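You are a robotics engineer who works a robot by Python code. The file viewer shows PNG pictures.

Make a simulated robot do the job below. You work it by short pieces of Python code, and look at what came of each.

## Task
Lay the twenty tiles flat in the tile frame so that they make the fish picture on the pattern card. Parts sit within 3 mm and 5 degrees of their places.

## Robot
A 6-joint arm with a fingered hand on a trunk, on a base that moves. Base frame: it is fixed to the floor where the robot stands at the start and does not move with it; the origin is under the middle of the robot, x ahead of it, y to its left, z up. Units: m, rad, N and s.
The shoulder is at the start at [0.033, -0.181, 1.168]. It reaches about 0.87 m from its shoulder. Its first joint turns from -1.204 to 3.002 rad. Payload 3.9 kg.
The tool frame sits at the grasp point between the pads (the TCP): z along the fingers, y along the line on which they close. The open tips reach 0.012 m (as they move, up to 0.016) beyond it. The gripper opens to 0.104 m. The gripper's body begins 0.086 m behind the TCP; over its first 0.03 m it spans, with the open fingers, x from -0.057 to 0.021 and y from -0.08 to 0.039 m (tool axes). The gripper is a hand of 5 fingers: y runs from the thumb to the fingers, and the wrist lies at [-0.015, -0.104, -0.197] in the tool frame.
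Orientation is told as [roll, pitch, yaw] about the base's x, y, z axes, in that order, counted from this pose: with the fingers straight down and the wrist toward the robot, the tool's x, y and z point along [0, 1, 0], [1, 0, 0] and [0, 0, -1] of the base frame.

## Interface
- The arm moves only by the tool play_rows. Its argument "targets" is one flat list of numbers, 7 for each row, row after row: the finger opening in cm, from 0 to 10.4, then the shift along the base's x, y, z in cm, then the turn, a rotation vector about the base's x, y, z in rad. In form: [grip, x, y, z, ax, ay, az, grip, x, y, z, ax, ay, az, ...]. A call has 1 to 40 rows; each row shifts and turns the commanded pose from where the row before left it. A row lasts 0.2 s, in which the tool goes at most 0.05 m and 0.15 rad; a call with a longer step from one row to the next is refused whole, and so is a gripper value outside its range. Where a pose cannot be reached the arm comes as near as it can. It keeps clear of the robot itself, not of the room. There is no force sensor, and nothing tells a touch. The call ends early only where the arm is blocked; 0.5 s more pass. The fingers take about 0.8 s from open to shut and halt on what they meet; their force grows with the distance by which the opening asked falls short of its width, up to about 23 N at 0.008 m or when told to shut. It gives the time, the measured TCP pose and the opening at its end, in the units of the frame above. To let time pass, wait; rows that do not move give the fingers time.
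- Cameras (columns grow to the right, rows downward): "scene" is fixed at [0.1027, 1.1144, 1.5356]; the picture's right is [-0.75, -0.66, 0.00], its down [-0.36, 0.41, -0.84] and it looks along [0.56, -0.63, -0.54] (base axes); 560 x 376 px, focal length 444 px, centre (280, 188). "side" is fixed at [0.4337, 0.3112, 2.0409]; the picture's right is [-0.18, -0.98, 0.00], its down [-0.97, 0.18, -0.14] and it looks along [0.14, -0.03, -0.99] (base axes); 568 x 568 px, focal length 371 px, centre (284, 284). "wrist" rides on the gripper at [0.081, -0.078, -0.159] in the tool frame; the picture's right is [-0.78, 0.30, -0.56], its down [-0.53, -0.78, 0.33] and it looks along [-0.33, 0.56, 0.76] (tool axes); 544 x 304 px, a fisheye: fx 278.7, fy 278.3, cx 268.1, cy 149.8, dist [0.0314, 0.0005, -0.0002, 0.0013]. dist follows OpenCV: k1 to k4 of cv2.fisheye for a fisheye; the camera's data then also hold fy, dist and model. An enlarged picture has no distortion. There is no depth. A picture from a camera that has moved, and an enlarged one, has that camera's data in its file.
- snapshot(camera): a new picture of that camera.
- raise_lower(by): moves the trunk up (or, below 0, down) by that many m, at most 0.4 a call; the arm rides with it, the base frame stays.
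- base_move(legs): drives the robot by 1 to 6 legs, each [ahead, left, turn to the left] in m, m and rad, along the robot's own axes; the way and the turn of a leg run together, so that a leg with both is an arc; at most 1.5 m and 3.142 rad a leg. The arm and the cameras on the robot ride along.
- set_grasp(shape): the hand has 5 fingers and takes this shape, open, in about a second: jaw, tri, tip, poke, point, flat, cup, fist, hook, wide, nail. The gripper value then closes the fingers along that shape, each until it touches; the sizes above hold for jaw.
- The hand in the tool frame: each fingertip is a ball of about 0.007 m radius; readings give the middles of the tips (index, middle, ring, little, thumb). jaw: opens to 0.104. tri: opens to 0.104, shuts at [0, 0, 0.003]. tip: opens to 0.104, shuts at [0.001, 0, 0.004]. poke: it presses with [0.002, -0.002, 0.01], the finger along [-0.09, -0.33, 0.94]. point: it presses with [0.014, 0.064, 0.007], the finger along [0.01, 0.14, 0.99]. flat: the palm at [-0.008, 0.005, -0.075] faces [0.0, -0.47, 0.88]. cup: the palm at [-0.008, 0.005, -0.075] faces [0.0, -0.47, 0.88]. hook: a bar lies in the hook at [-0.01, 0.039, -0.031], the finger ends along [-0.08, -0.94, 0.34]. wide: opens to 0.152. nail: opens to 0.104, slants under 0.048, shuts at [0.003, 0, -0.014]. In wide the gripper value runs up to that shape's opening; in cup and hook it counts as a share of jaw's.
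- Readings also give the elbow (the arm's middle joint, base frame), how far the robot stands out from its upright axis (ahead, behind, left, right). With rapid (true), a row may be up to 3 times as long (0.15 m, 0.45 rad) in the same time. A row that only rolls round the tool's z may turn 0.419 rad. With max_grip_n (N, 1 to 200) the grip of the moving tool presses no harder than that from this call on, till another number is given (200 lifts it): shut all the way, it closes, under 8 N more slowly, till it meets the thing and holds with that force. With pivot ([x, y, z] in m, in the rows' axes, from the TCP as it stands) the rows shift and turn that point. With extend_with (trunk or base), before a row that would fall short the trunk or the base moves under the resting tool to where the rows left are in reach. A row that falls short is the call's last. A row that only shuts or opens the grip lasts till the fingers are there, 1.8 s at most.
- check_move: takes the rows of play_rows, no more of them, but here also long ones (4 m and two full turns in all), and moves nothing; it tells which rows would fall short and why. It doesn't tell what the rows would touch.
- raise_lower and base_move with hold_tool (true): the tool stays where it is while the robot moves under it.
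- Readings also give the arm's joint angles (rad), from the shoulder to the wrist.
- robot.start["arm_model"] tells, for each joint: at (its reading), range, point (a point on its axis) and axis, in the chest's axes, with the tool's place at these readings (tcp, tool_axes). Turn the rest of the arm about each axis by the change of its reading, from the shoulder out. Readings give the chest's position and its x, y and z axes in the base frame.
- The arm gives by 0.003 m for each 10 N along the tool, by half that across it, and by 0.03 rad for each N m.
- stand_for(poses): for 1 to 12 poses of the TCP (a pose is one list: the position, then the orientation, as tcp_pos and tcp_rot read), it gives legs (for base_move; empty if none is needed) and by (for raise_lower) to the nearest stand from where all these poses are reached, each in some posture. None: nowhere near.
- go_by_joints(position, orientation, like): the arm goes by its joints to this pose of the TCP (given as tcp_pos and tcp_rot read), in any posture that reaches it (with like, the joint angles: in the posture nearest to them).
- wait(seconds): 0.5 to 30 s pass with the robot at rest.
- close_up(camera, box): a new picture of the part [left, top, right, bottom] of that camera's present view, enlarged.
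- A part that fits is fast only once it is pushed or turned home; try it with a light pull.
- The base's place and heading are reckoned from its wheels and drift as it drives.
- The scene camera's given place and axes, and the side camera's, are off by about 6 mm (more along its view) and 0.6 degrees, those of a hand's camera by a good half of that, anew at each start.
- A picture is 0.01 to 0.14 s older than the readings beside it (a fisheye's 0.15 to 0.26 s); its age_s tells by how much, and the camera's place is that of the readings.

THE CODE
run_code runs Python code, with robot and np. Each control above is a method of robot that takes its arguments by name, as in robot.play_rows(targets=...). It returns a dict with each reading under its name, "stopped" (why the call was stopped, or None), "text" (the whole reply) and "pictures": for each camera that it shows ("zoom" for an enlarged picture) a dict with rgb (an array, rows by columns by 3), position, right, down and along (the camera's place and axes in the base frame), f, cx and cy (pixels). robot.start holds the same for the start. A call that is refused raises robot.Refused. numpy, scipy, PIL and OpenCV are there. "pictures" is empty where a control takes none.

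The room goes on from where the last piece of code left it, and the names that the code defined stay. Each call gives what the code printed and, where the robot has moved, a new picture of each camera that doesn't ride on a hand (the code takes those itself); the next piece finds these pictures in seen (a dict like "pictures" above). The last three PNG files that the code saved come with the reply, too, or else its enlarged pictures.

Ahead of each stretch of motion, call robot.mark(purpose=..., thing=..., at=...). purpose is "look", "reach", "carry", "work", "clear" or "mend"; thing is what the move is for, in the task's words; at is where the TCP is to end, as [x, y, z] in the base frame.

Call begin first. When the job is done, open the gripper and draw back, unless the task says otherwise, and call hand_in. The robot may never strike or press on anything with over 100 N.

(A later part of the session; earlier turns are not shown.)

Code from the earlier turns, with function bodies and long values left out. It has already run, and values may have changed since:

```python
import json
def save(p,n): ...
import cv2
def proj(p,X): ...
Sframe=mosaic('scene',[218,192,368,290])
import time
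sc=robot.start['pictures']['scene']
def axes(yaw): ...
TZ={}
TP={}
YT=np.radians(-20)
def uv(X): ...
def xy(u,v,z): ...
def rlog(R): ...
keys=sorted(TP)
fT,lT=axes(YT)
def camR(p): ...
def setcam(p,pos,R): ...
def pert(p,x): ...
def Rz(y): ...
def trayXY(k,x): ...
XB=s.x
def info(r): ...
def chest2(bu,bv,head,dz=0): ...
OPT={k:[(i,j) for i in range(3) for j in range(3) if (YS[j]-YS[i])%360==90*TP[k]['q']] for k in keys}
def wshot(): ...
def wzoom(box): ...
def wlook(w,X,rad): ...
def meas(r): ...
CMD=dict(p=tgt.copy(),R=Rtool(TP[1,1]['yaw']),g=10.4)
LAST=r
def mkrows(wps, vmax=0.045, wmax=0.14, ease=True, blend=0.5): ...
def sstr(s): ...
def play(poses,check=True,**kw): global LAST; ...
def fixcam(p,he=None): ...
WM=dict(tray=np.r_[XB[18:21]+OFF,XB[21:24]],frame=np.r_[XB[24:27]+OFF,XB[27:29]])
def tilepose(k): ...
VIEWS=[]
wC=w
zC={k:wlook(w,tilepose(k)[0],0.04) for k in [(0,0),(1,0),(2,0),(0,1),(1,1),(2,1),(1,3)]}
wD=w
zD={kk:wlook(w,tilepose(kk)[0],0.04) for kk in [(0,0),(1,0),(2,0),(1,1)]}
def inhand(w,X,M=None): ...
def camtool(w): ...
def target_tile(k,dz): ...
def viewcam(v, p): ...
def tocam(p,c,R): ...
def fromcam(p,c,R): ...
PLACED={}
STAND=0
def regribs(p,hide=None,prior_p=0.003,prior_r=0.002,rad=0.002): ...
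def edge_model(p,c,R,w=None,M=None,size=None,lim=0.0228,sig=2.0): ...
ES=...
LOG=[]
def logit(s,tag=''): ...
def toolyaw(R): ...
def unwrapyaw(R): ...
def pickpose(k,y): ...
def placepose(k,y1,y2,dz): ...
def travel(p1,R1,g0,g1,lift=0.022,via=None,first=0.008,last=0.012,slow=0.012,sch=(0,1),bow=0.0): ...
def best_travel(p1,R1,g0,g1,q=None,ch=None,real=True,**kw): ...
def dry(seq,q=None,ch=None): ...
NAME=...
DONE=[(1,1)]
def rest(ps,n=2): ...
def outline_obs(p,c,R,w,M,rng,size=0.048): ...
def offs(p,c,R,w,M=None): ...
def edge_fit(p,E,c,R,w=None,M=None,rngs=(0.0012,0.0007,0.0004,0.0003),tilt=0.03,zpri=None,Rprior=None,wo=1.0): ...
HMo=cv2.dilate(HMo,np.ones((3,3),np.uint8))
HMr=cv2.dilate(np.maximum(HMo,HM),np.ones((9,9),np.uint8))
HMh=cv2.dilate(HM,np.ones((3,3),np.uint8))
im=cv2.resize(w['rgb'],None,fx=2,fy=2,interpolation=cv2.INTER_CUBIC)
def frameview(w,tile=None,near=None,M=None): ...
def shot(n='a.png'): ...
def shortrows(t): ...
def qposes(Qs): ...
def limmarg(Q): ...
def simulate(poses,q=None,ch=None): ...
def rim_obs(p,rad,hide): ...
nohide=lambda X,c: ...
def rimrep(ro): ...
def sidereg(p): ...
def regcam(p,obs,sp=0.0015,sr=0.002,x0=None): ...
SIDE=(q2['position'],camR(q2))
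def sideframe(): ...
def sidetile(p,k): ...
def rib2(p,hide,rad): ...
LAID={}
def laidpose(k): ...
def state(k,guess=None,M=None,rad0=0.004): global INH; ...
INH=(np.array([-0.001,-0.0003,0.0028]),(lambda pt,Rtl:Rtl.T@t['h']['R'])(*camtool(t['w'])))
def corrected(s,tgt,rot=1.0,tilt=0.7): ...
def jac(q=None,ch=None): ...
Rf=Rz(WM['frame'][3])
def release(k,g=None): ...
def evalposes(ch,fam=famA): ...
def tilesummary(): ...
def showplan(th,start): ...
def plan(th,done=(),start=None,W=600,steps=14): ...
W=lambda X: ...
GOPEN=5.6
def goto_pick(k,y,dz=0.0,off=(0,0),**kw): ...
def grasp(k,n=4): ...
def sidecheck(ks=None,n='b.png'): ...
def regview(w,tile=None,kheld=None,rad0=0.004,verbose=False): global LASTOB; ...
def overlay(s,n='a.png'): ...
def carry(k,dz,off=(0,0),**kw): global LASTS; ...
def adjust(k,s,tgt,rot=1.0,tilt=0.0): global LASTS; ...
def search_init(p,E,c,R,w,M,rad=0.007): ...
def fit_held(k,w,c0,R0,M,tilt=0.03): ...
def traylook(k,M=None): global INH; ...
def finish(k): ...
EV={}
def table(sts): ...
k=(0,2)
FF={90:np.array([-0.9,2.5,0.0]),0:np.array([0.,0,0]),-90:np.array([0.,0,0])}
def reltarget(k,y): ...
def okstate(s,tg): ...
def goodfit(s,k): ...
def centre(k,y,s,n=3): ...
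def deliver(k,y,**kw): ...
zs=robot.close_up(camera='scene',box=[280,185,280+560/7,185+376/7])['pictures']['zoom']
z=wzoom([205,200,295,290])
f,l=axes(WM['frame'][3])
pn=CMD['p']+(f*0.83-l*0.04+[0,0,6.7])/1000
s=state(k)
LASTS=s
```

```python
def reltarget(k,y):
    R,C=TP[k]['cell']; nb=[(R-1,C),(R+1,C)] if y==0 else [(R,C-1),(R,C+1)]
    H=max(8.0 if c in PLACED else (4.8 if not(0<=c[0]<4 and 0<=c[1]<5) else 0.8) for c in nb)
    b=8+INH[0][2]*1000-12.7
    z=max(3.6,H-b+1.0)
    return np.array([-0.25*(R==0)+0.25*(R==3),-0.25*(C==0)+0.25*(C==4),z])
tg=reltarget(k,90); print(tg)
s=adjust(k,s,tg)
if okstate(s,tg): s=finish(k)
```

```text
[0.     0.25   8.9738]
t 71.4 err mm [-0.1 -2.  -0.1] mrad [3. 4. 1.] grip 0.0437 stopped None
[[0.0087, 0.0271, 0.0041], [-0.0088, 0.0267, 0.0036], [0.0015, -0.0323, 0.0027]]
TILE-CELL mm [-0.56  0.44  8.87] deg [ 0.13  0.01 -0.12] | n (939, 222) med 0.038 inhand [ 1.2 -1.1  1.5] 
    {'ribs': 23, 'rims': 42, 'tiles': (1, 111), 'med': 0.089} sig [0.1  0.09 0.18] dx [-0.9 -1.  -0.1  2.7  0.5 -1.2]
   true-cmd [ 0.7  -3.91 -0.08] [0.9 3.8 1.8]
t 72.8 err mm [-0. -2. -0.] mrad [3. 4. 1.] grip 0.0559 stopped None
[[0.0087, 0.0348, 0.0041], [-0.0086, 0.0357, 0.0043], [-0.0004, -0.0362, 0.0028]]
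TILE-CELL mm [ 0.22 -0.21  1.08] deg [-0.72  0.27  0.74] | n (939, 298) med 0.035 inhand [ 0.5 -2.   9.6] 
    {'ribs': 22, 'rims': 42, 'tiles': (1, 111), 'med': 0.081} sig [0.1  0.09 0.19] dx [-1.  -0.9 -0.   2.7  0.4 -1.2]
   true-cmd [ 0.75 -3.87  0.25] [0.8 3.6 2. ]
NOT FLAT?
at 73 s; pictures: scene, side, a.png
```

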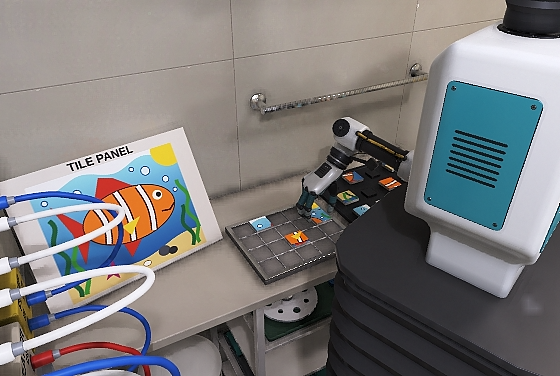

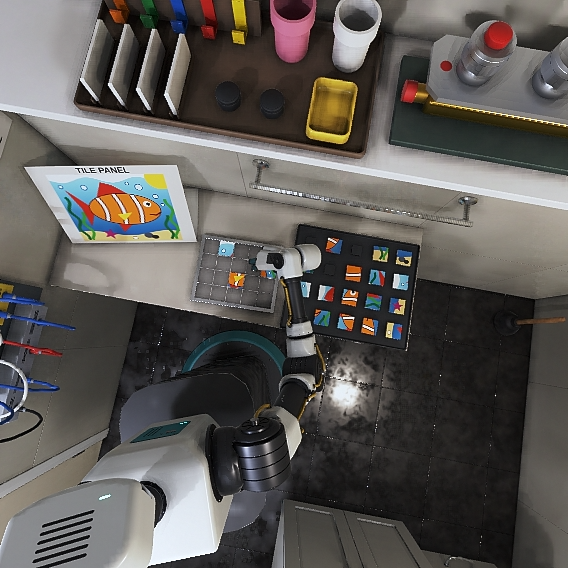

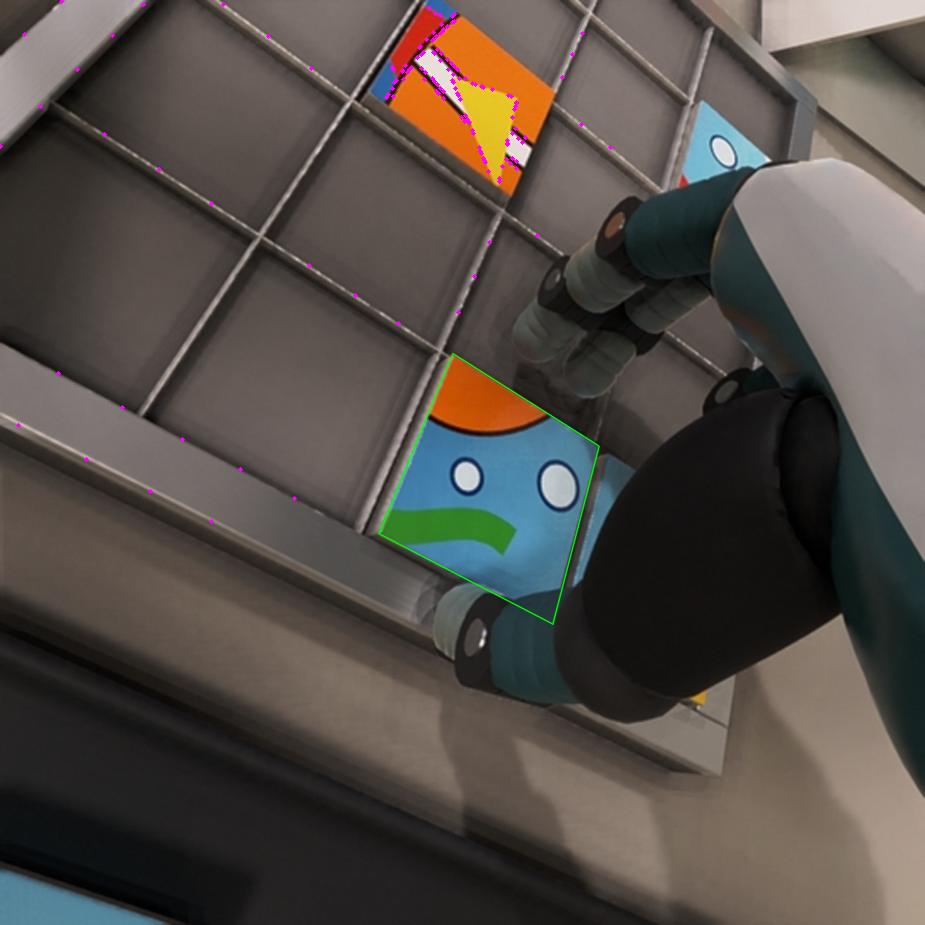

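```python
ES_old=ES
ES={}
for kk in keys:
    q=pert(TZ[kk],XB[:6]); c_=trayXY(kk,XB[18:24]); ES[kk]=edge_model(q,c_,Rz(XB[21]+TP[kk]['dyaw']),sig=3.0,lim=0.0222)
    # scale and centre against the old one
def cmp_(kk):
    from scipy.spatial import cKDTree
    A,B=ES_old[kk],ES[kk]; d,i=cKDTree(A['P']).query(B['P']); m=(d<0.0004)&(np.abs((A['N'][i]*B['N']).sum(1))>0.95)
    e=((B['P']-A['P'][i])*B['N']).sum(1)[m]; P,Nn=B['P'][m],B['N'][m]
    J=np.c_[Nn[:,0],Nn[:,1],(P*Nn).sum(1),P[:,0]*Nn[:,1]-P[:,1]*Nn[:,0]]; return np.linalg.lstsq(J,e,rcond=None)[0]*[1000,1000,100,57.3]
for kk in [(0,0),(1,1),(3,0),(0,2),(0,4),(3,4)]: print(kk,np.round(cmp_(kk),2))
s=state(k,guess=(s['h']['c'],s['h']['R']),M=HMo)
for v,zz_,ww in ((VIEWS[2],zC,wC),(VIEWS[3],zD,wD)):
    for kk in zz_:
        q,_=viewcam(v,zz_[kk]); c_,y_=tilepose(kk); h=edge_fit(q,ES[kk],c_,Rz(y_),ww,HMr); print(kk,np.round((h['c']-c_)*1000,2),np.round(np.degrees(rlog(h['R']@Rz(-y_))),2),h['n'],round(h['med'],3))
save(im[:8,:8],'a.png')
```

```text
(0, 0) [-0.03 -0.1  -0.2   0.2 ]
(1, 1) [-0.02 -0.01 -0.03  0.06]
(3, 0) [-0.03 -0.05 -0.2  -0.  ]
(0, 2) [-0.02 -0.02  0.07  0.07]
(0, 4) [0.04 0.   0.23 0.13]
(3, 4) [ 0.03  0.01  0.36 -0.03]
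TILE-CELL mm [ 0.24 -0.14  0.89] deg [-0.58  0.01  0.61] | n (938, 297) med 0.037 inhand [ 0.5 -1.9  9.8] 
    {'ribs': 22, 'rims': 43, 'tiles': (1, 109), 'med': 0.087} sig [0.1  0.09 0.19] dx [-1.  -0.9  0.   2.6  0.4 -1.2]
(0, 0) [-0.45  0.22  0.49] [0.03 0.18 0.11] (494, 380) 0.059
(1, 0) [-0.03  0.07  0.06] [-0.22  0.28  0.01] (750, 380) 0.029
(2, 0) [-0.05 -0.03  0.47] [-0.74 -0.82 -0.02] (720, 380) 0.032
(0, 1) [ 0.14  0.01 -0.08] [ 0.19 -0.4   0.37] (517, 188) 0.035
(1, 1) [ 0.1  -0.09 -0.32] [-0.03 -0.01 -0.02] (764, 314) 0.03
(2, 1) [ 0.08 -0.22 -0.53] [-0.12 -0.21  0.07] (304, 250) 0.024
(1, 3) [0.09 0.72 0.56] [ 0.26 -0.29  0.05] (577, 256) 0.04
(0, 0) [-0.08  0.   -0.01] [0.01 0.33 0.08] (494, 380) 0.054
(1, 0) [-0.07  0.03  0.41] [-0.07  0.44 -0.06] (750, 380) 0.032
(2, 0) [0.04 0.01 0.82] [-0.42 -0.45 -0.1 ] (720, 380) 0.034
(1, 1) [-0.05 -0.02  0.14] [ 0.08  0.2  -0.1 ] (835, 207) 0.027
at 73 s; pictures: a.png
```

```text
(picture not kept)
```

```python
def variants(s,k):
    p0=fixcam(s['w']); pr=fixcam(s['z']); Rf=Rz(WM['frame'][3])
    for nm,sel in (('all',lambda o:True),('ribs',lambda o:o['key'][0]=='rib'),('rims',lambda o:o['key'][0] in 'uv'),('ribs+tiles',lambda o:o['key'][0] in('rib','t')),('rims+tiles',lambda o:o['key'][0]!='rib'),('ribs+rims',lambda o:o['key'][0] not in('t','y'))):
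        ob=[o for o in LASTOB if sel(o)]
        if len(ob)<4: continue
        dx,e,cov=regcam(p0,ob); cc,RR=fromcam(pert(pr,dx),*tocam(pr,s['h']['c'],s['h']['R']))
        print(nm,len(ob),np.round(Rf.T@(cc-s['ct'])*1000,2),np.round(np.degrees(Rf.T@rlog(RR@s['Rt'].T)),2),'med %.3f'%(np.median(np.abs(e))*1000),np.round(dx*1000,1))
    g={}
    for o in LASTOB: g.setdefault(o['key'][:3] if o['key'][0] not in 'ty' else o['key'],[]).append(o['e']*1000)
    print({a:(len(b),round(float(np.median(b)),2)) for a,b in g.items()})
variants(s,k)
zs=robot.close_up(camera='scene',box=[280,185,280+560/7,185+376/7])['pictures']['zoom']; save(cv2.resize(zs['rgb'],None,fx=2,fy=2,interpolation=cv2.INTER_CUBIC),'a.png')
```

```text
all 174 [ 0.24 -0.14  0.89] [-0.58  0.01  0.61] med 0.087 [-1.  -0.9  0.   2.6  0.4 -1.2]
ribs 22 [ 0.13 -0.25  1.17] [-0.62 -0.04  0.59] med 0.012 [-1.2 -0.8  0.3  1.7 -0.3 -1.4]
rims 43 [0.05 0.07 0.33] [-0.72 -0.04  0.7 ] med 0.045 [-1.  -0.4 -0.4 -0.   0.3  0.4]
ribs+tiles 131 [0.29 0.02 0.65] [-0.54  0.01  0.6 ] med 0.076 [-0.9 -0.9 -0.3  3.4  0.1 -1.2]
rims+tiles 152 [ 0.35 -0.28  1.18] [-0.72 -0.    0.65] med 0.049 [-0.8 -0.8  0.5  0.2  0.8 -0.3]
ribs+rims 65 [ 0.21 -0.17  1.04] [-0.59 -0.02  0.62] med 0.031 [-1.1 -0.9  0.1  2.3 -0.1 -1. ]
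{('rib', 0, np.float64(0.0)): (6, 0.0), ('rib', 1, np.float64(1.5)): (1, -0.14), ('rib', 1, np.float64(0.5)): (5, -0.05), ('rib', 1, np.float64(-0.5)): (4, -0.01), ('rib', 1, np.float64(-1.5)): (6, -0.02), ('u', -1, 'i'): (15, 0.08), ('u', -1, 'o'): (14, 0.03), ('v', -1, 'i'): (7, 0.07), ('v', -1, 'o'): (7, -0.05), ('t', (1, 1)): (109, 0.1)}
at 73 s; pictures: a.png
```

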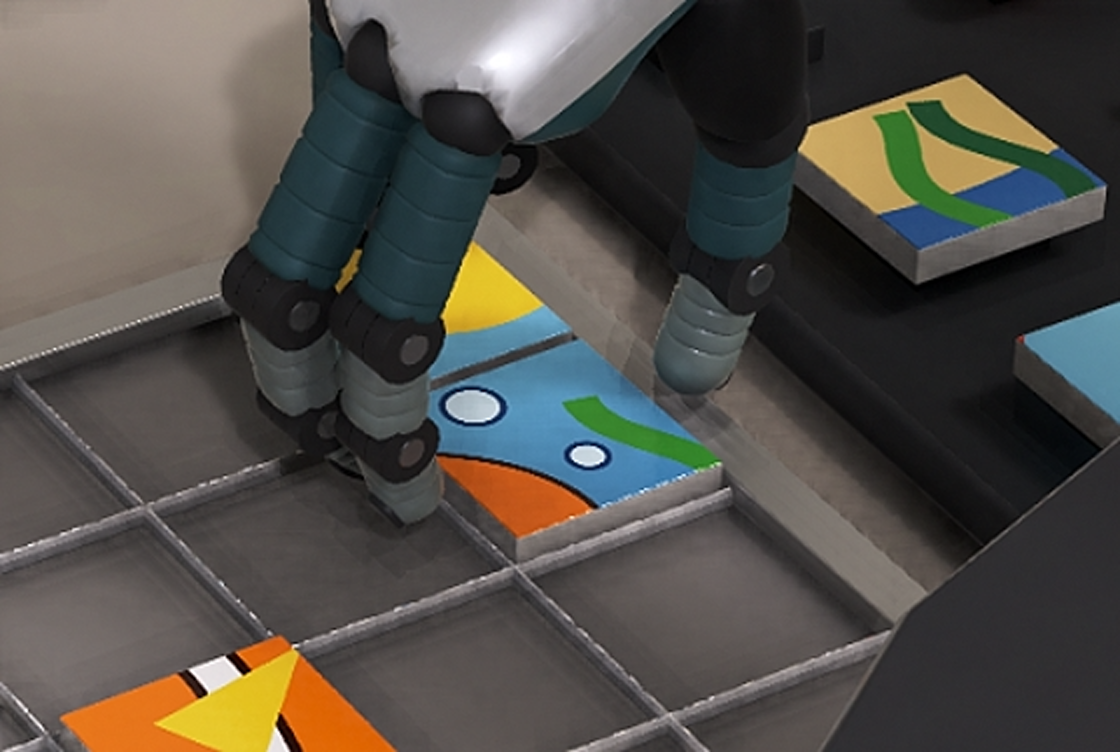

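```python
GT=np.array([-0.0003,-0.0005,0.0042])
SCN=(lambda q:(q['position'],camR(q)))(regribs(setcam(Sframe,pert(Sframe,XB[6:12])['position']+WM['frame'][:3]-XB[24:27],camR(pert(Sframe,XB[6:12])))))
def scenecheck(ks=None):
    Rf=Rz(WM['frame'][3]); zs={}
    for kk in (list(LAID) if ks is None else ks):
        if kk not in LAID: continue
        c,R=laidpose(kk); u,v=proj(setcam(sc,*SCN),c); key=(int(u//50),int(v//30))
        if key not in zs: zs[key]=setcam(robot.close_up(camera='scene',box=[key[0]*50+25-560/12,key[1]*30+15-376/12,key[0]*50+25+560/12,key[1]*30+15+376/12])['pictures']['zoom'],*SCN)
        p=zs[key]; c2,s_=search_init(p,ES[kk],c,R,None,None,0.005)
        h=edge_fit(p,ES[kk],c2,R,rngs=(0.0015,0.001,0.0007),tilt=0.0005,zpri=(c[2],0.00005),wo=0.2)
        if h is None: print('scene',kk,'hidden'); continue
        d=h['c']-c; r_=c-p['position']; g=r_[:2]/np.linalg.norm(r_[:2]); te=-r_[2]/np.linalg.norm(r_[:2])
        print('scene',kk,TP[kk]['cell'],'height mm %.2f'%(d[:2]@g*te*1000),'across %.2f'%(np.cross(np.r_[g,0],d)[2]*1000),h['n'][0],'/',len(ES[kk]['P']),'med %.2f'%h['med'])
k=(0,3); t=goto_pick(k,0); sidecheck(); scenecheck()
```

```text
regribs 93 med mm 0.016930896629407728
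16 err 0.000 lim 0.506 clear 0.056 sv 0.053 dq 0.111 ((0, 1), 0)
t 77.2 err mm [ 0.4 -0.9 -0.5] mrad [ 2.  3. -2.] grip 0.0559 stopped None
[[0.0087, 0.0348, 0.0041], [-0.0086, 0.0357, 0.0043], [0.0011, -0.036, 0.0031]]
tile in tool mm [ 2.4 -0.2  4. ] yaw 0.03 vs model [ 1.   0.8 -0.7] n (661, 328) 661 med 0.045 read-cmd [ 0.7 -1.9 -0.9]
side (1, 1) (2, 2) [0.41 0.23] 0.46 (872, 362) med 0.069 
side (3, 0) (0, 4) [0.52 0.36] 0.02 (243, 380) med 0.075 
side (0, 0) (0, 1) [-0.3  -0.28] 0.03 (494, 379) med 0.066 
side (0, 2) (1, 4) [0.48 0.32] 0.56 (938, 380) med 0.062 
scene (1, 1) (2, 2) height mm 0.43 across -0.15 872 / 872 med 0.07
scene (3, 0) (0, 4) height mm 0.30 across -0.17 243 / 243 med 0.19
scene (0, 0) (0, 1) height mm 0.35 across -0.13 494 / 494 med 0.11
scene (0, 2) (1, 4) height mm 0.39 across -0.06 938 / 938 med 0.10
at 77 s; pictures: scene, side, c.png, b.png
```

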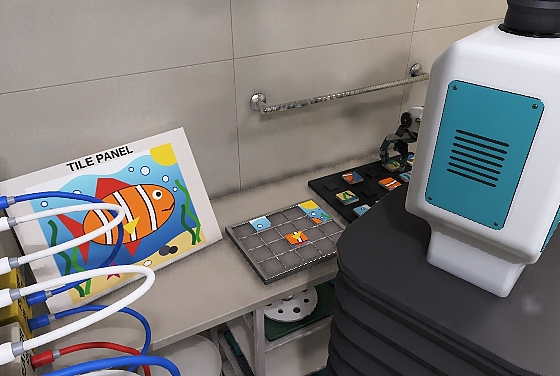

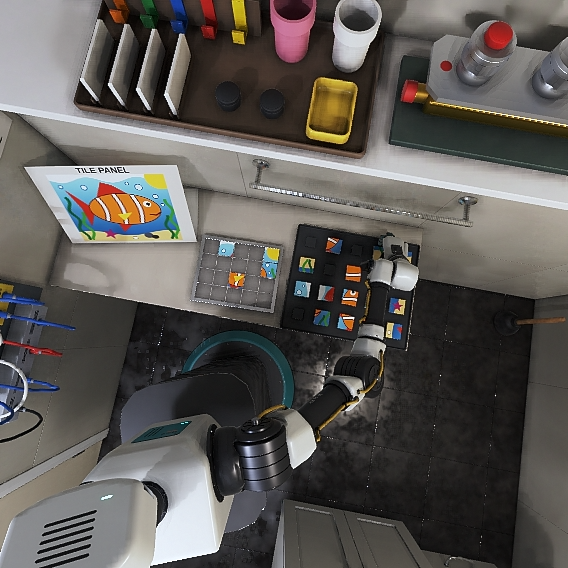

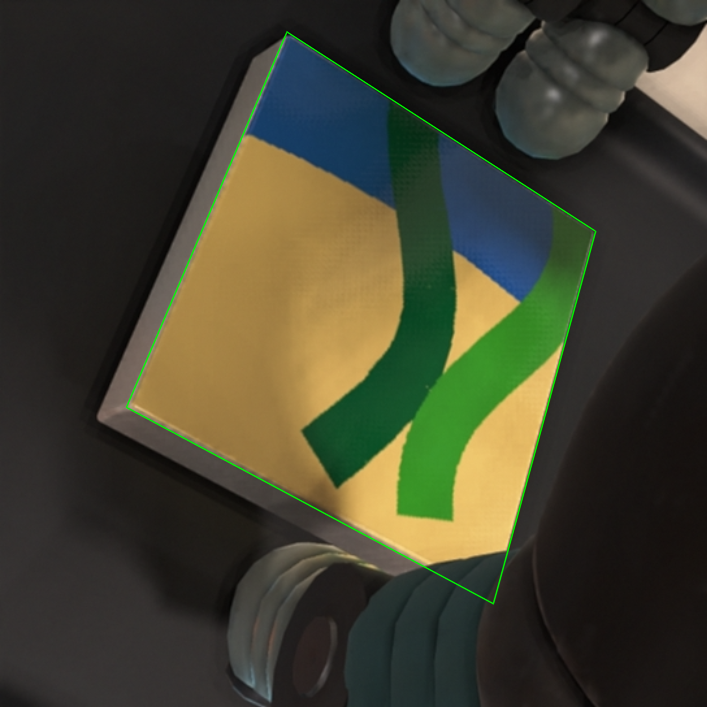

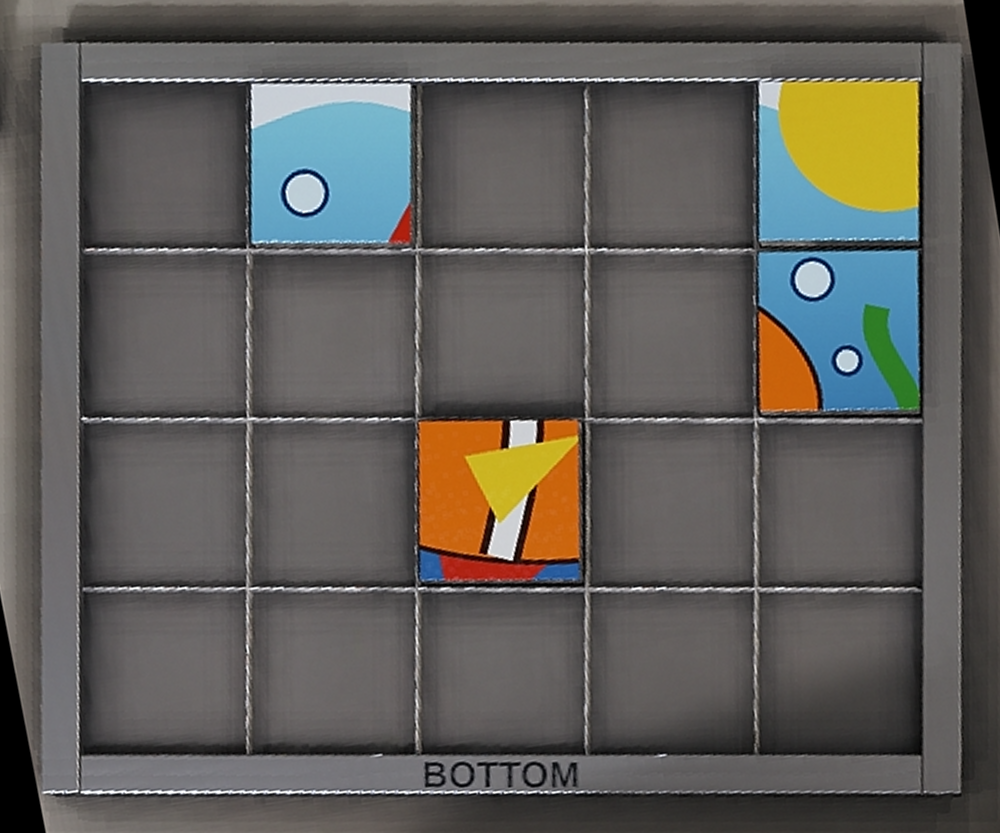

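```python
TOPZ=0.0049
t0=time.time()
for bu in (-0.055,-0.08,-0.105):
    for bv in (0.545,0.57,0.595,0.62,0.645):
        for h in (27.5,30,32.5,35,37.5,40):
            s_=(bv,h,bu)
            if s_ not in EV: EV[s_]=evalposes(chest2(bu,bv,np.radians(h)))
def samem(s_):
    a,b,_=EV[s_]; return {k:max(min(a[n,i],b[n,j]) for i,j in OPT[k]) for n,k in enumerate(keys) if k not in DONE and k!=(0,3)}
for s_ in sorted(EV,key=lambda s_:-sum(min(m,1.6)+1 for m in samem(s_).values() if m>0.9))[:8]:
    print(s_,{k:round(float(m),1) for k,m in samem(s_).items() if m>0.6},round(EV[s_][1][keys.index((0,3)),1],1))
print(time.time()-t0)
```

```text
(0.62, 35, -0.08) {(0, 1): 2.0, (1, 0): 3.0, (1, 2): 2.4, (1, 3): 1.2, (2, 0): 1.8, (2, 1): 2.1, (2, 2): 1.0, (3, 1): 1.2, (3, 2): 1.2, (3, 3): 1.1} 4.6
(0.595, 30, -0.08) {(0, 1): 1.6, (1, 0): 2.6, (1, 2): 2.8, (2, 0): 2.1, (2, 1): 2.4, (2, 2): 1.7, (3, 1): 1.9, (3, 2): 1.5, (3, 3): 1.6} 2.4
(0.57, 32.5, -0.105) {(1, 0): 1.6, (1, 2): 2.4, (1, 3): 1.9, (2, 0): 2.2, (2, 1): 2.2, (2, 2): 1.3, (3, 1): 2.2, (3, 2): 1.7, (3, 3): 1.6} 2.7
(0.545, 35, -0.105) {(1, 0): 1.8, (1, 2): 2.5, (1, 3): 2.0, (2, 0): 1.9, (2, 1): 2.5, (2, 2): 1.8, (3, 1): 2.3, (3, 2): 1.3, (3, 3): 1.5} 2.1
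(0.645, 32.5, -0.055) {(0, 1): 1.4, (1, 0): 3.5, (1, 2): 2.7, (1, 3): 1.0, (2, 0): 2.5, (2, 1): 2.0, (2, 2): 1.1, (3, 1): 1.1, (3, 2): 1.1, (3, 3): 1.0} 4.3
(0.545, 32.5, -0.105) {(1, 0): 1.3, (1, 2): 2.2, (1, 3): 1.5, (2, 0): 2.2, (2, 1): 2.5, (2, 2): 1.7, (3, 1): 2.8, (3, 2): 1.7, (3, 3): 1.7} 0.8
(0.57, 35, -0.105) {(1, 0): 2.0, (1, 2): 2.5, (1, 3): 1.8, (2, 0): 1.9, (2, 1): 2.2, (2, 2): 1.4, (3, 1): 1.7, (3, 2): 1.4, (3, 3): 1.5} 4.3
(0.615, 30, -0.08) {(0, 1): 1.8, (1, 0): 2.7, (1, 2): 2.5, (2, 0): 2.1, (2, 1): 2.2, (2, 2): 1.3, (3, 1): 1.8, (3, 2): 1.6, (3, 3): 1.3} 4.5
12.893691778182983
at 77 s; pictures: none, as the robot has not moved
```

```python
def shiftworld(d,yaw,about):
    global SIDE,SCN
    R=Rz(yaw); T=lambda X:R@(X-about)+about+d
    for n in ('tray','frame'): WM[n][:3]=T(WM[n][:3]); WM[n][3]+=yaw
    SIDE=(T(SIDE[0]),R@SIDE[1]); SCN=(T(SCN[0]),R@SCN[1])
def drive(bv,h,bu,k,purpose='carry'):
    global LAST,STAND
    bx,by,bh=LAST['robot x, y, heading']; th=YT+np.radians(h)-bh; B=xy(bu,bv,0); b0=np.array([bx,by,0])
    d=Rz(-bh-th/2)@(B-b0)/np.sinc(th/2/np.pi)
    robot.mark(purpose=purpose,thing=NAME[k],at=[float(v) for v in B+Rz(th)@(CMD['p']-b0)])
    r=robot.base_move(legs=[[float(d[0]),float(d[1]),float(th)]]); LAST=r; STAND+=1
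    nx,ny,nh=r['robot x, y, heading']; Rm=Rz(nh-bh)
    CMD['p']=np.array([nx,ny,0])+Rm@(CMD['p']-b0); CMD['R']=Rm@CMD['R']
    p,R=meas(r); print('base',np.round(uv([nx,ny,0])[:2],4),round(np.degrees(nh-YT),2),'t',r['time'],'stopped',r['stopped'],'tcp err',np.round((p-CMD['p'])*1000,1),np.round(rlog(R@CMD['R'].T)*1000),'grip',r['grip_width'])
    return r
def rereg(kheld=None,M=None):
    # after a drive: find tray and frame again in the hand picture
    w=wshot(); cam=fixcam(w)['position']; pt,Rtl=camtool(w); M=HMr if M is None else M; A=[];B=[];Y=[]
    tile=None if kheld is None else (pt+Rtl@INH[0],Rtl@INH[1])
    cand=[(kk,)+laidpose(kk) for kk in LAID]+[(kk,tilepose(kk)[0],Rz(tilepose(kk)[1])) for kk in keys if kk not in DONE and kk!=kheld]
    for kk,c,R in cand:
        u=proj(w,c); X=c+np.array([[a,b,0] for a in(-.016,0,.016) for b in(-.016,0,.016)])@R.T
        if np.linalg.norm(c-cam)<0.33 and (c-cam)@w['along']>0.05 and 15<u[0]<530 and 10<u[1]<295 and (~inhand(w,X,M)).sum()>=7:
            z=wlook(w,c,0.05)
            if z is None: continue
            pr=fixcam(z); c2,s_=search_init(pr,ES[kk],c,R,w,M,0.014)
            h=edge_fit(pr,ES[kk],c2,R,w,M,rngs=(0.0015,0.0008,0.0005),tilt=0.003)
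            if h is not None and h['n'][0]>0.6*len(ES[kk]['P']) and h['med']<0.08:
                A.append(c);B.append(h['c']);Y.append(rlog(h['R']@R.T)[2]); print('  ',kk,np.round((h['c']-c)*1000,1),round(np.degrees(Y[-1]),2))
    if not A: print('nothing to register on'); return
    A,B=np.array(A),np.array(B); a0,b0=A.mean(0),B.mean(0); Aa,Bb=(A-a0)[:,:2],(B-b0)[:,:2]
    wa=(Aa**2).sum(); yaw=((Aa[:,0]*Bb[:,1]-Aa[:,1]*Bb[:,0]).sum()+0.0008*np.sum(Y))/(wa+0.0008*len(Y))
    d=(b0-a0)*[1,1,0]; print('shift',np.round(d*1000,1),'yaw',round(np.degrees(yaw),2),'dz',round((b0-a0)[2]*1000,1)); shiftworld(d,yaw,a0)
    save(cv2.resize(w['rgb'],None,fx=2,fy=2,interpolation=cv2.INTER_CUBIC),'a.png')
def lift(k,h=0.03):
    robot.mark(purpose='carry',thing=NAME[k],at=[float(v) for v in CMD['p']+[0,0,h]])
    return play(mkrows([(CMD['p']+[0,0,0.008],CMD['R'],0,0.012),(CMD['p']+[0,0,h],CMD['R'],0,0.03)]))
t=grasp(k); assert 1.0<INH[0][2]*1000<5.0
lift(k); r=drive(0.607,31,-0.082,k); rereg(k)
```

```text
t 78.4 err mm [ 0.5 -1.1 -0.6] mrad [ 2.  3. -2.] grip 0.045 stopped None
[[0.0083, 0.0291, 0.0041], [-0.0094, 0.0292, 0.0037], [-0.0004, -0.0311, 0.0032]]
tile in tool mm [ 2.1 -0.7  3.1] yaw 0.02 vs model [0.6 0.3 0.1] n (661, 243) 661 med 0.047 read-cmd [ 0.8 -2.1 -1. ]
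t 79.4 err mm [ 1.2 -0.6 -0.4] mrad [ 2.  3. -2.] grip 0.0427 stopped None
base [-0.078   0.6014] 30.94 t 81.3 stopped None tcp err [-1.3  6.5 -0.3] [1. 3. 3.] grip 0.0427
   (0, 1) [ 0.2 -0.7 -1.7] 0.0
   (1, 0) [-0.  -0.8 -0.7] -0.09
   (1, 2) [ 0.2 -0.7 -1.2] 0.12
shift [ 0.1 -0.7 -0. ] yaw 0.05 dz -1.2
at 81 s; pictures: scene, side, c.png, a.png
```

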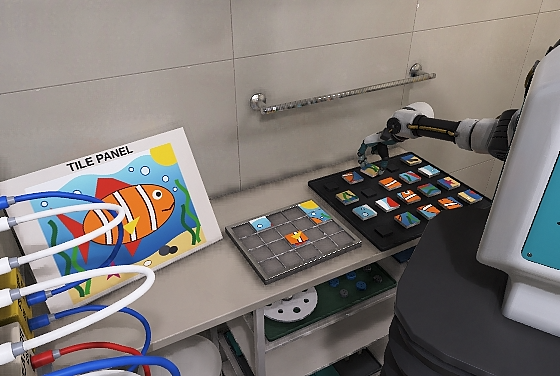

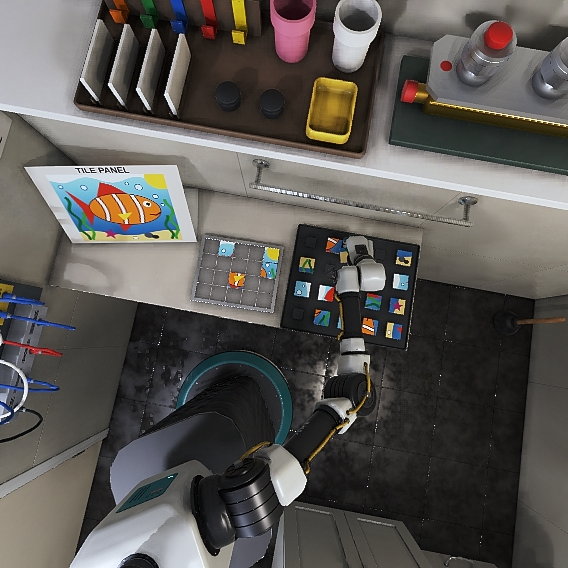

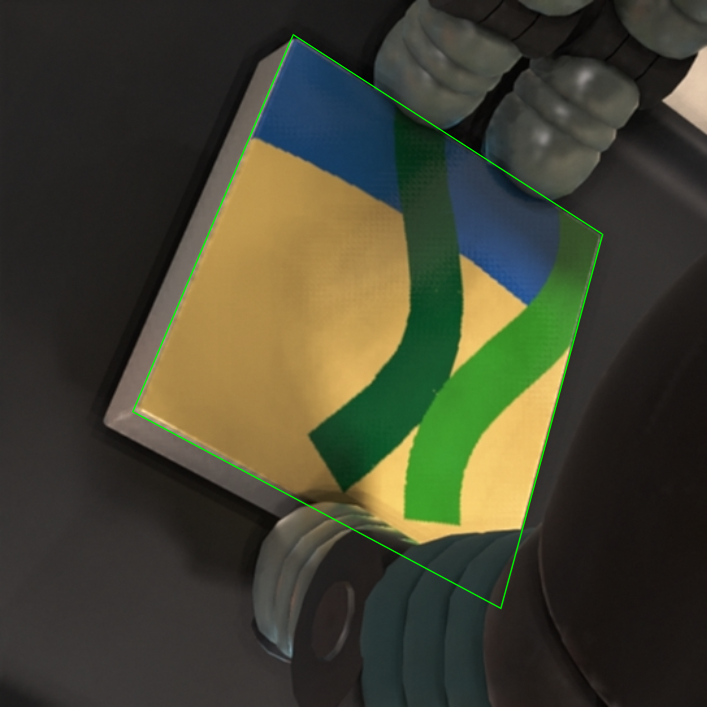

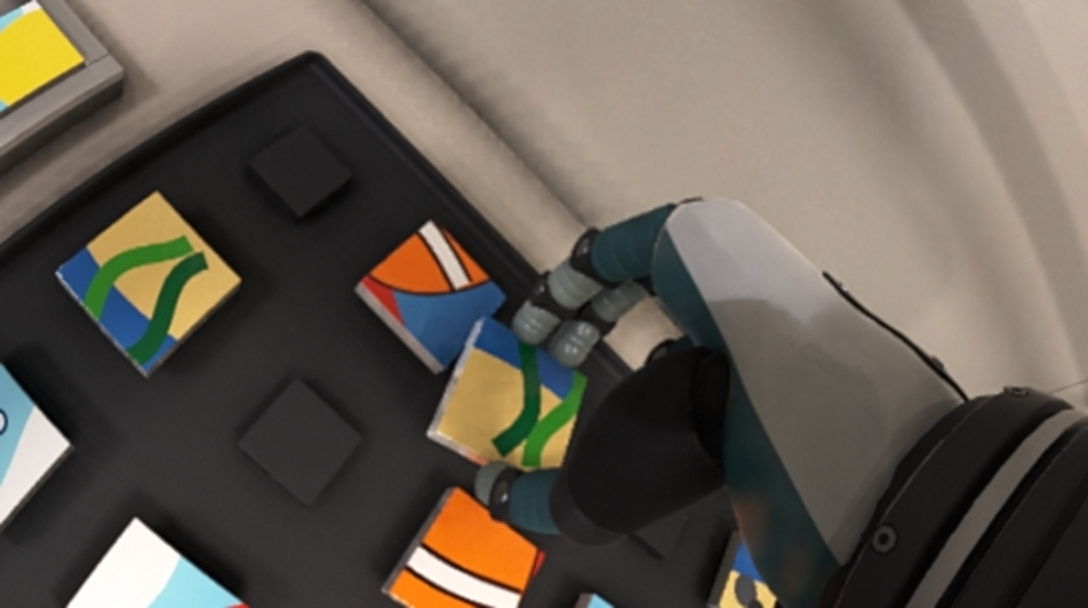

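```python
def cmdpose(n=6):
    # the commanded pose, from the fingertips that check_move prints (dithered to beat its rounding)
    rs=np.random.RandomState(1); ft=np.array(LAST['fingertips']); D=[]
    for i in range(n):
        o=rs.uniform(-.05,.05,3); tx=robot.check_move(targets=[CMD['g'],*[float(v) for v in o],0,0,0])['text']
        P=np.array(json.loads(tx[tx.find('[['):tx.rfind(']]')+2]))-o/100; D.append(P)
    P=np.mean(D,0); Q=CMD['p']+ft@CMD['R'].T
    return (P-Q)*1000
print(np.round(cmdpose(),1)); pt,Rtl=camtool(wshot()); print((pt-CMD['p'])*1000,rlog(Rtl@CMD['R'].T)*1000); info(LAST)
save(im[:8,:8],'a.png')
```

```text
[[-1.4  5.5 -0.4]
 [-1.9  6.7 -0.3]
 [-2.1  5.8 -0.1]
 [-1.2  6.3  0.1]
 [-1.5  6.5  0.1]]
[-3.1586  5.4477 -0.474 ] [1.5595 2.1284 3.3743]
{'stopped': None, 'time': 81.3, 'tcp_pos': [0.6611, 0.0524, 0.8577], 'tcp_rot': [0.001, -0.015, -0.121], 'grip_width': 0.0427, 'shape': 'tri', 'fingertips': [[0.0097, 0.0277, 0.0038], [-0.0094, 0.0292, 0.0037], [-0.0247, -0.0055, -0.0619], [-0.0363, -0.0063, -0.0667], [-0.0004, -0.0311, 0.0032]], 'joint angles': [0.103, 0.871, 0.0, 1.124, 0.911, -0.721, -0.044], 'elbow': [0.2721, 0.1838, 1.1326], 'trunk travel left (down, up)': [-0.445, 0.013], 'robot x, y, heading': [0.1324, 0.5918, 0.191], 'stands out': [0.478, 0.309, 0.284, 0.702], 'chest position': [0.1014, 0.5869, 1.3407], 'chest axes': [[0.9818, 0.19, -0.001], [-0.19, 0.9818, 0.0043], [0.0018, -0.004, 1.0]]}
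at 81 s; pictures: scene, side, a.png
```

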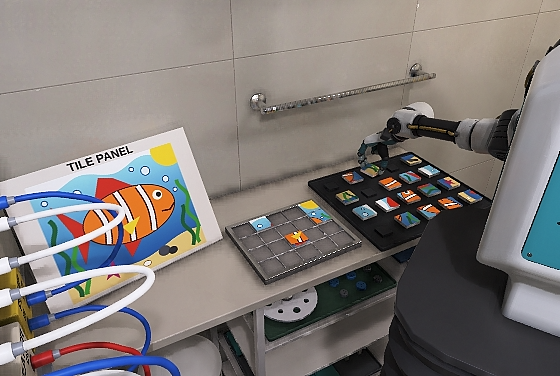

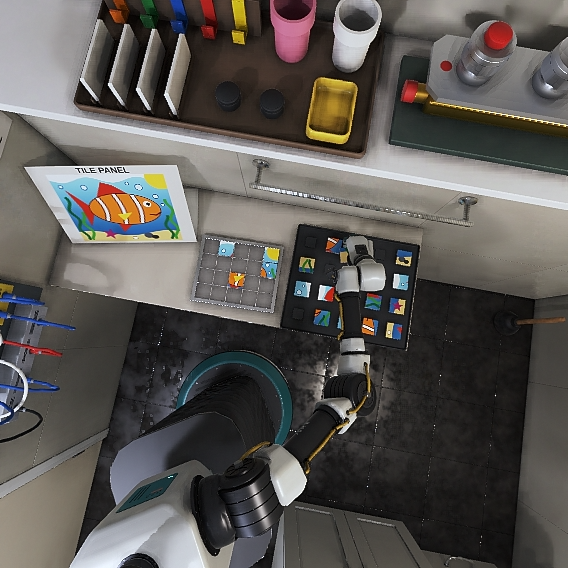

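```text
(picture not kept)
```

```python
def resync(n=6):
    d=cmdpose(n).mean(0)
    if np.abs(d).max()>0.5: CMD['p']=CMD['p']+d/1000; print('resync',np.round(d,1))
CMD['R']=meas(LAST)[1]; resync(8)
def centre(k,y,s,n=3):
    tg=reltarget(k,y); print('target',tg)
    for i in range(n):
        assert goodfit(s,k) and np.abs(s['d'][:2]).max()<9 and np.abs(s['dr']).max()<4, 'odd fit'
        if okstate(s,tg): return s,True
        z0=s['d'][2]; t_=tg.copy()
        if i>0 and z0>tg[2]+0.8 and LOG[-1][1][2]-LOG[-2][1][2]>1.3: t_[2]=tg[2]=z0+0.6+(LOG[-1][1][2]-LOG[-2][1][2]); print('seems to touch')
        elif -1.0<z0-tg[2]<0.8: t_[2]=max(z0,tg[2])
        s=adjust(k,s,t_,tilt=0.8 if np.abs(s['dr'][:2]).max()>1.3 else 0)
    return s,okstate(s,tg) and goodfit(s,k)
def deliver(k,y,**kw):
    tg=reltarget(k,y); ff=FF[y]
    s=carry(k,(max(8,tg[2]+3.0)+ff[2])/1000,off=(ff[:2]+tg[:2])/1000,**kw)
    s,ok=centre(k,y,s)
    if ok: return finish(k)
    print('NOT CENTRED'); return s
s=deliver(k,0,lift=0.001,first=0.0002)
```

```text
resync [-1.7  6.2 -0.1]
10 err 0.000 lim 0.371 clear 0.093 sv 0.065 dq 0.260 ((0, 1), 0)
t 83.5 err mm [-1.3 -0.4 -0.1] mrad [-2. -4. -1.] grip 0.0431 stopped None
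[[0.0097, 0.0277, 0.0038], [-0.0094, 0.0292, 0.0037], [-0.0004, -0.0311, 0.0032]]
TILE-CELL mm [ 0.37 -0.03 12.61] deg [-1.55 -1.02 -0.37] | n (660, 253) med 0.032 inhand [ 1.8 -0.1  4.7] 
    {'ribs': 44, 'rims': 36, 'tiles': (2, 190), 'med': 0.07} sig [0.06 0.07 0.09] dx [-0.2  1.5  3.4 -1.9 -2.5  2. ]
   true-cmd [-0.52  0.05  3.77] [-3.6 -8.8 -0.9]
target [0.25   0.25   5.8354]
t 84.5 err mm [-0.8 -0.2  2.8] mrad [ 3. -0. -2.] grip 0.0428 stopped None
[[0.0097, 0.0277, 0.0038], [-0.0094, 0.0292, 0.0037], [-0.0005, -0.0306, 0.0035]]
TILE-CELL mm [ 0.71 -0.05  4.06] deg [-0.4  -0.04  0.22] | n (660, 255) med 0.032 inhand [1.5 0.  4.9] 
    {'ribs': 43, 'rims': 38, 'tiles': (2, 185), 'med': 0.061} sig [0.06 0.06 0.09] dx [ 1.2 -0.5  0.  -2.  -1.6  0. ]
   true-cmd [-0.16  0.01  2.22] [-1.7 -3.7  0.3]
t 86.7 err mm [-0.7 -0.1  0.4] mrad [ 1.  0. -4.] grip 0.0571 stopped None
[[0.009, 0.0358, 0.0042], [-0.0085, 0.0351, 0.004], [-0.0003, -0.0367, 0.0026]]
TILE-CELL mm [ 0.81 -0.57 -0.44] deg [0.18 0.08 0.41] | n (661, 353) med 0.045 inhand [ 1.6 -0.3  7.6] 
    {'ribs': 43, 'rims': 39, 'tiles': (2, 197), 'med': 0.068} sig [0.06 0.07 0.09] dx [ 2.2  0.3  1.1 -0.5 -3.3  1.4]
   true-cmd [ 0.26 -0.63  0.46] [-2.1 -2.7 -0.6]
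FLAT
at 87 s; pictures: scene, side, a.png
```

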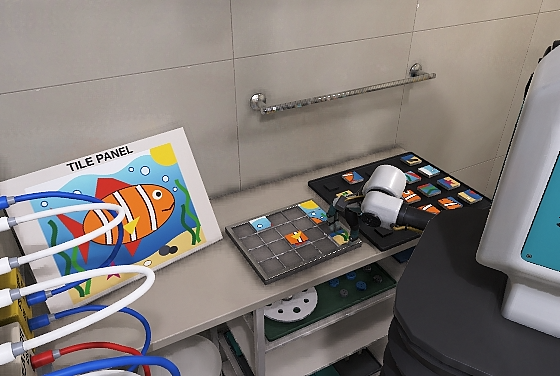

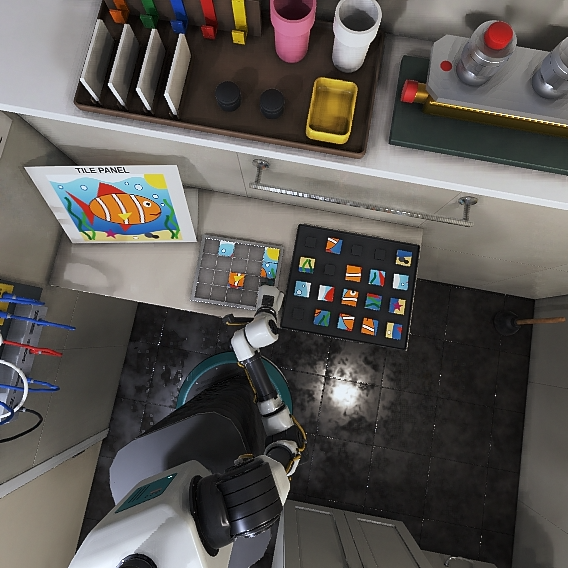

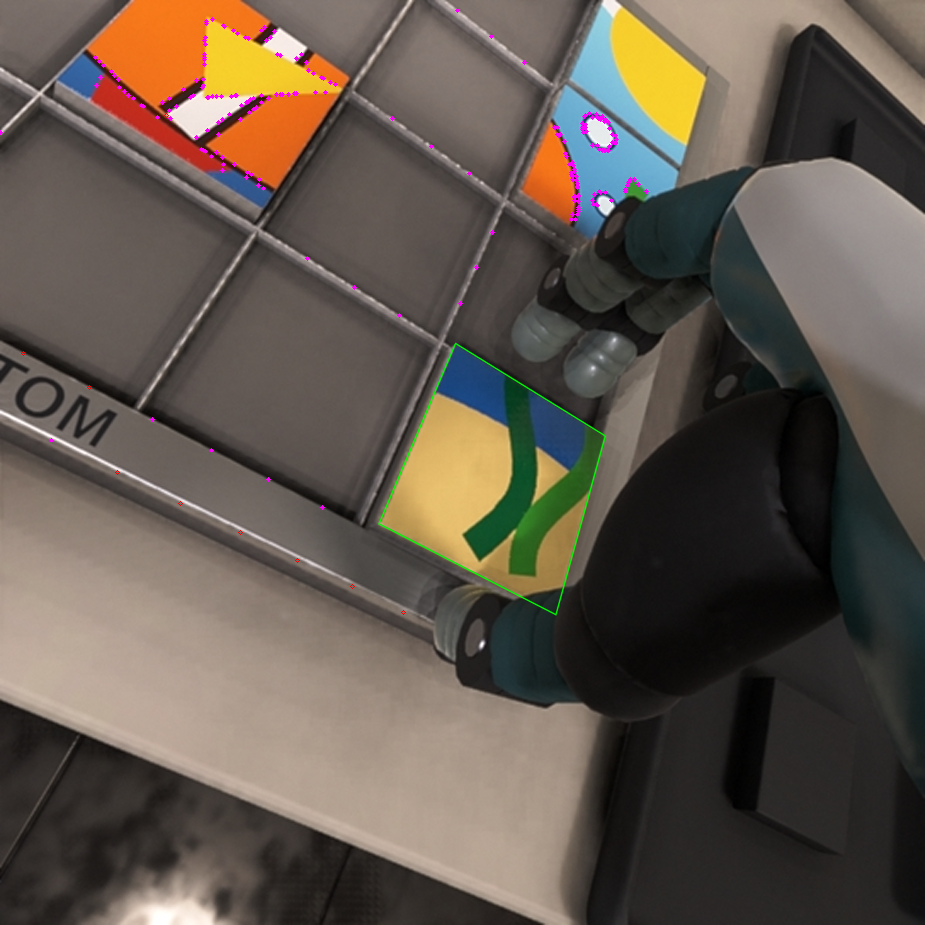

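```python
GT=np.array([-0.0003,-0.0005,0.0036])
def grasp(k,n=5):
    r=play([(CMD['p'],CMD['R'],0.0)],check=False,max_grip_n=n); print(np.array(r['fingertips'])[[0,1,4]].tolist())
    return traylook(k,HMh)
def carry(k,dz,off=(0,0),**kw):
    global LASTS
    ct,Rt_=target_tile(k,dz); f,l=axes(WM['frame'][3])
    R=Rt_@INH[1].T; p=ct+f*off[0]+l*off[1]-R@INH[0]
    ps,s,o=best_travel(p,R,0,0,**kw); print(len(ps),sstr(s),o)
    robot.mark(purpose='carry',thing=NAME[k],at=[float(v) for v in p-[0,0,0.003]])
    r=play(rest(ps,2)); print(np.array(r['fingertips'])[[0,1,4]].tolist())
    s=state(k); logit(s,'hover'); overlay(s); LASTS=s; return s
def goto_pick(k,y,dz=0.0,off=(0,0),**kw):
    resync(4)
    p,R=pickpose(k,y); p=p+[0,0,dz]+fT*off[0]+lT*off[1]
    ps,s,o=best_travel(p,R,CMD['g'],GOPEN,**kw); print(len(ps),sstr(s),o)
    robot.mark(purpose='reach',thing=NAME[k],at=[float(v) for v in p])
    r=play(rest(ps,1)); print(np.array(r['fingertips'])[[0,1,4]].tolist())
    return traylook(k)
SEQ2=[((0,1),0,-90),((2,0),-90,0),((2,1),90,0),((1,2),0,90),((3,1),90,90),((3,3),90,0),((1,0),-90,90),((2,2),90,0),((3,2),90,0)]
try: dry(SEQ2)
except Exception as e: print(e)
```

```text
(0, 1) pick 0 11 err 0.000 lim 0.413 clear 0.054 sv 0.062 dq 0.222 [ 0.36  0.64  0.87  0.43 -0.7   0.28] ((0, 1), 0)
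(0, 1) place -90 15 err 0.000 lim 0.209 clear 0.054 sv 0.049 dq 0.274 [ 0.73 -0.19  0.52 -0.64 -1.7   2.31] ((0, 1), 0)
(2, 0) pick -90 10 err 0.000 lim 0.144 clear 0.090 sv 0.052 dq 0.186 [ 0.24  0.28  1.24 -0.33 -1.77  1.98] ((0, 1), 0)
(2, 0) place 0 16 err 0.000 lim 0.183 clear 0.113 sv 0.113 dq 0.139 [ 0.31  0.17  1.24 -0.18 -0.97  0.58] ((0, 1), 0)
(2, 1) pick 90 16 err 0.000 lim 0.576 clear 0.124 sv 0.053 dq 0.225 [ 0.1   0.92  1.03  1.62 -1.35 -1.65] ((0, 1), 0)
(2, 1) place 0 16 err 0.000 lim 0.475 clear 0.125 sv 0.054 dq 0.228 [ 0.38  0.07  1.14 -0.3  -0.95  0.62] ((0, 1), 0)
(1, 2) pick 0 13 err 0.000 lim 0.475 clear 0.125 sv 0.062 dq 0.114 [-0.16  0.88  1.24  0.67 -0.58  0.45] ((0, 1), 0)
(1, 2) place 90 16 err 0.000 lim 0.602 clear 0.107 sv 0.062 dq 0.170 [ 0.49  0.33  1.09  0.91 -1.37 -1.25] ((0, 1), 0)
(3, 1) pick 90 11 err 0.000 lim 0.589 clear 0.109 sv 0.049 dq 0.230 [-0.44  1.16  1.47  1.98 -0.94 -1.57] ((0, 1), 0)
(3, 1) place 90 9 err 0.000 lim 0.649 clear 0.157 sv 0.048 dq 0.210 [ 0.16  0.58  1.43  1.18 -1.33 -1.19] ((0, 1), 0)
(3, 3) pick 90 12 err 0.000 lim 0.569 clear 0.158 sv 0.032 dq 0.198 [-0.21  1.13  0.77  2.08 -1.34 -2.03] ((0, 0.3), 0)
(3, 3) place 0 18 err 0.000 lim 0.208 clear 0.156 sv 0.033 dq 0.285 [ 0.02  0.08  1.62 -0.28 -1.07  0.61] ((0.25, 1), 0.08)
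(1, 0) pick -90 16 err 0.000 lim 0.211 clear 0.050 sv 0.063 dq 0.139 [ 0.57  0.3   0.72 -0.37 -1.55  1.96] ((0, 1), 0)
(1, 0) place 90 27 err 0.000 lim 0.359 clear 0.049 sv 0.065 dq 0.150 [ 0.28  0.05  1.47  0.62 -1.41 -1.04] ((0, 1), 0)
(2, 2) pick 90 15 err 0.000 lim 0.448 clear 0.134 sv 0.022 dq 0.256 [ 0.26  0.95  0.64  1.63 -1.43 -1.88] ((0, 0.3), 0)
(2, 2) place 0 15 err 0.000 lim 0.538 clear 0.135 sv 0.025 dq 0.332 [ 0.15  0.14  1.45 -0.22 -1.04  0.6 ] ((0, 1), 0)
(3, 2) pick 90 17 err 0.000 lim 0.539 clear 0.175 sv 0.043 dq 0.288 [-0.47  1.21  1.21  2.2  -1.02 -1.81] ((0, 0.75), 0)
(3, 2) place 0 17 err 0.000 lim 0.207 clear 0.084 sv 0.042 dq 0.282 [ 0.31 -0.07  1.24 -0.46 -1.    0.67] ((0.25, 1), 0)
at 87 s; pictures: none, as the robot has not moved
```

```python
def do(k,y1,y2,pk={},pl={}):
    t=goto_pick(k,y1,**pk)
    sidecheck([kk for kk in DONE if kk not in LAID]); scenecheck(DONE[-1:])
    e=INH[0]*1000
    assert abs(e[0])<4.5 and abs(e[1])<4.5 and abs(t['dy'])<2 and t['h']['med']<0.08,'off at the pick'
    if not 1.2<e[2]<5.3:
        play(rest([(CMD['p']+[0,0,(3.4-e[2])/1000],CMD['R'],CMD['g'])],1))
    t=grasp(k); assert 0.3<INH[0][2]*1000<4.6 and 0.041<LAST['grip_width']<0.047,'odd hold'
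    return deliver(k,y2,**pl)
k=(0,1); s=do(k,0,-90)
```

```text
resync [-0.6 -0.1 -0.2]
11 err 0.000 lim 0.413 clear 0.054 sv 0.062 dq 0.222 ((0, 1), 0)
t 90.0 err mm [ 0.3 -0.1 -0.9] mrad [0. 3. 3.] grip 0.0569 stopped None
[[0.009, 0.0358, 0.0042], [-0.0085, 0.0351, 0.004], [0.0002, -0.0363, 0.0028]]
tile in tool mm [-0.5 -2.2  3.4] yaw -0.18 vs model [-3.4 -0.3 -1.1] n (834, 301) 834 med 0.027 read-cmd [-1.7 -0.1 -1.3]
side (0, 3) (3, 4) [ 0.42 -0.26] 0.36 (661, 377) med 0.071 
scene (0, 3) (3, 4) height mm 0.17 across -0.03 661 / 661 med 0.08
t 91.3 err mm [-0.6 -1.1  0.6] mrad [0. 3. 3.] grip 0.043 stopped None
[[0.0086, 0.0275, 0.0039], [-0.0087, 0.0284, 0.0042], [-0.0003, -0.031, 0.0036]]
tile in tool mm [ 0.  -0.1  3.7] yaw -0.3 vs model [-0.7  0.2 -0.9] n (833, 241) 834 med 0.026 read-cmd [-1.1 -0.2 -0.9]
15 err 0.000 lim 0.204 clear 0.054 sv 0.054 dq 0.264 ((0, 1), 0)
t 95.1 err mm [0.1 0.1 0.9] mrad [-4.  4.  2.] grip 0.0431 stopped None
[[0.0086, 0.0275, 0.0039], [-0.0087, 0.0284, 0.0042], [0.0007, -0.031, 0.0023]]
TILE-CELL mm [ 2.91  1.44 12.77] deg [-0.16  1.06 -0.09] | n (817, 225) med 0.030 inhand [ 0.4 -0.6  4.1] 
    {'ribs': 21, 'rims': 50, 'tiles': (1, 62), 'med': 0.081} sig [0.05 0.05 0.1 ] dx [ 2.5 -1.3  0.3  0.4  0.   1.2]
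   true-cmd [2.61 1.01 0.14] [-6.2  3.9  1.8]
target [0.     0.     9.6457]
t 96.0 err mm [-0.2  1.  -0.4] mrad [-2.  4.  1.] grip 0.0431 stopped None
[[0.0086, 0.0275, 0.0039], [-0.0087, 0.0284, 0.0042], [0.0002, -0.0308, 0.0028]]
TILE-CELL mm [0.31 0.07 9.63] deg [-0.15  1.1  -0.06] | n (811, 229) med 0.028 inhand [ 0.3 -0.4  4.3] 
    {'ribs': 24, 'rims': 50, 'tiles': (1, 62), 'med': 0.087} sig [0.05 0.05 0.1 ] dx [ 2.6 -2.2  0.5 -1.  -0.3  2.4]
   true-cmd [2.98 1.23 0.4 ] [-6.1  4.5  2.5]
t 97.4 err mm [-0.3  0.9 -0.2] mrad [-3.  4.  1.] grip 0.0563 stopped None
[[0.0093, 0.0359, 0.0044], [-0.009, 0.0354, 0.0037], [0.0005, -0.0366, 0.0028]]
TILE-CELL mm [-0.12  0.66  0.36] deg [ 0.19 -0.15 -0.05] | n (834, 312) med 0.028 inhand [ 0.  -1.3 13.1] 
    {'ribs': 22, 'rims': 50, 'tiles': (1, 62), 'med': 0.083} sig [0.04 0.06 0.1 ] dx [ 2.7 -2.1 -0.2 -1.  -0.1  2.3]
   true-cmd [ 3.01  1.12 -0.06] [-6.2  4.3  2.1]
FLAT
at 97 s; pictures: scene, side, b.png, c.png, a.png
```

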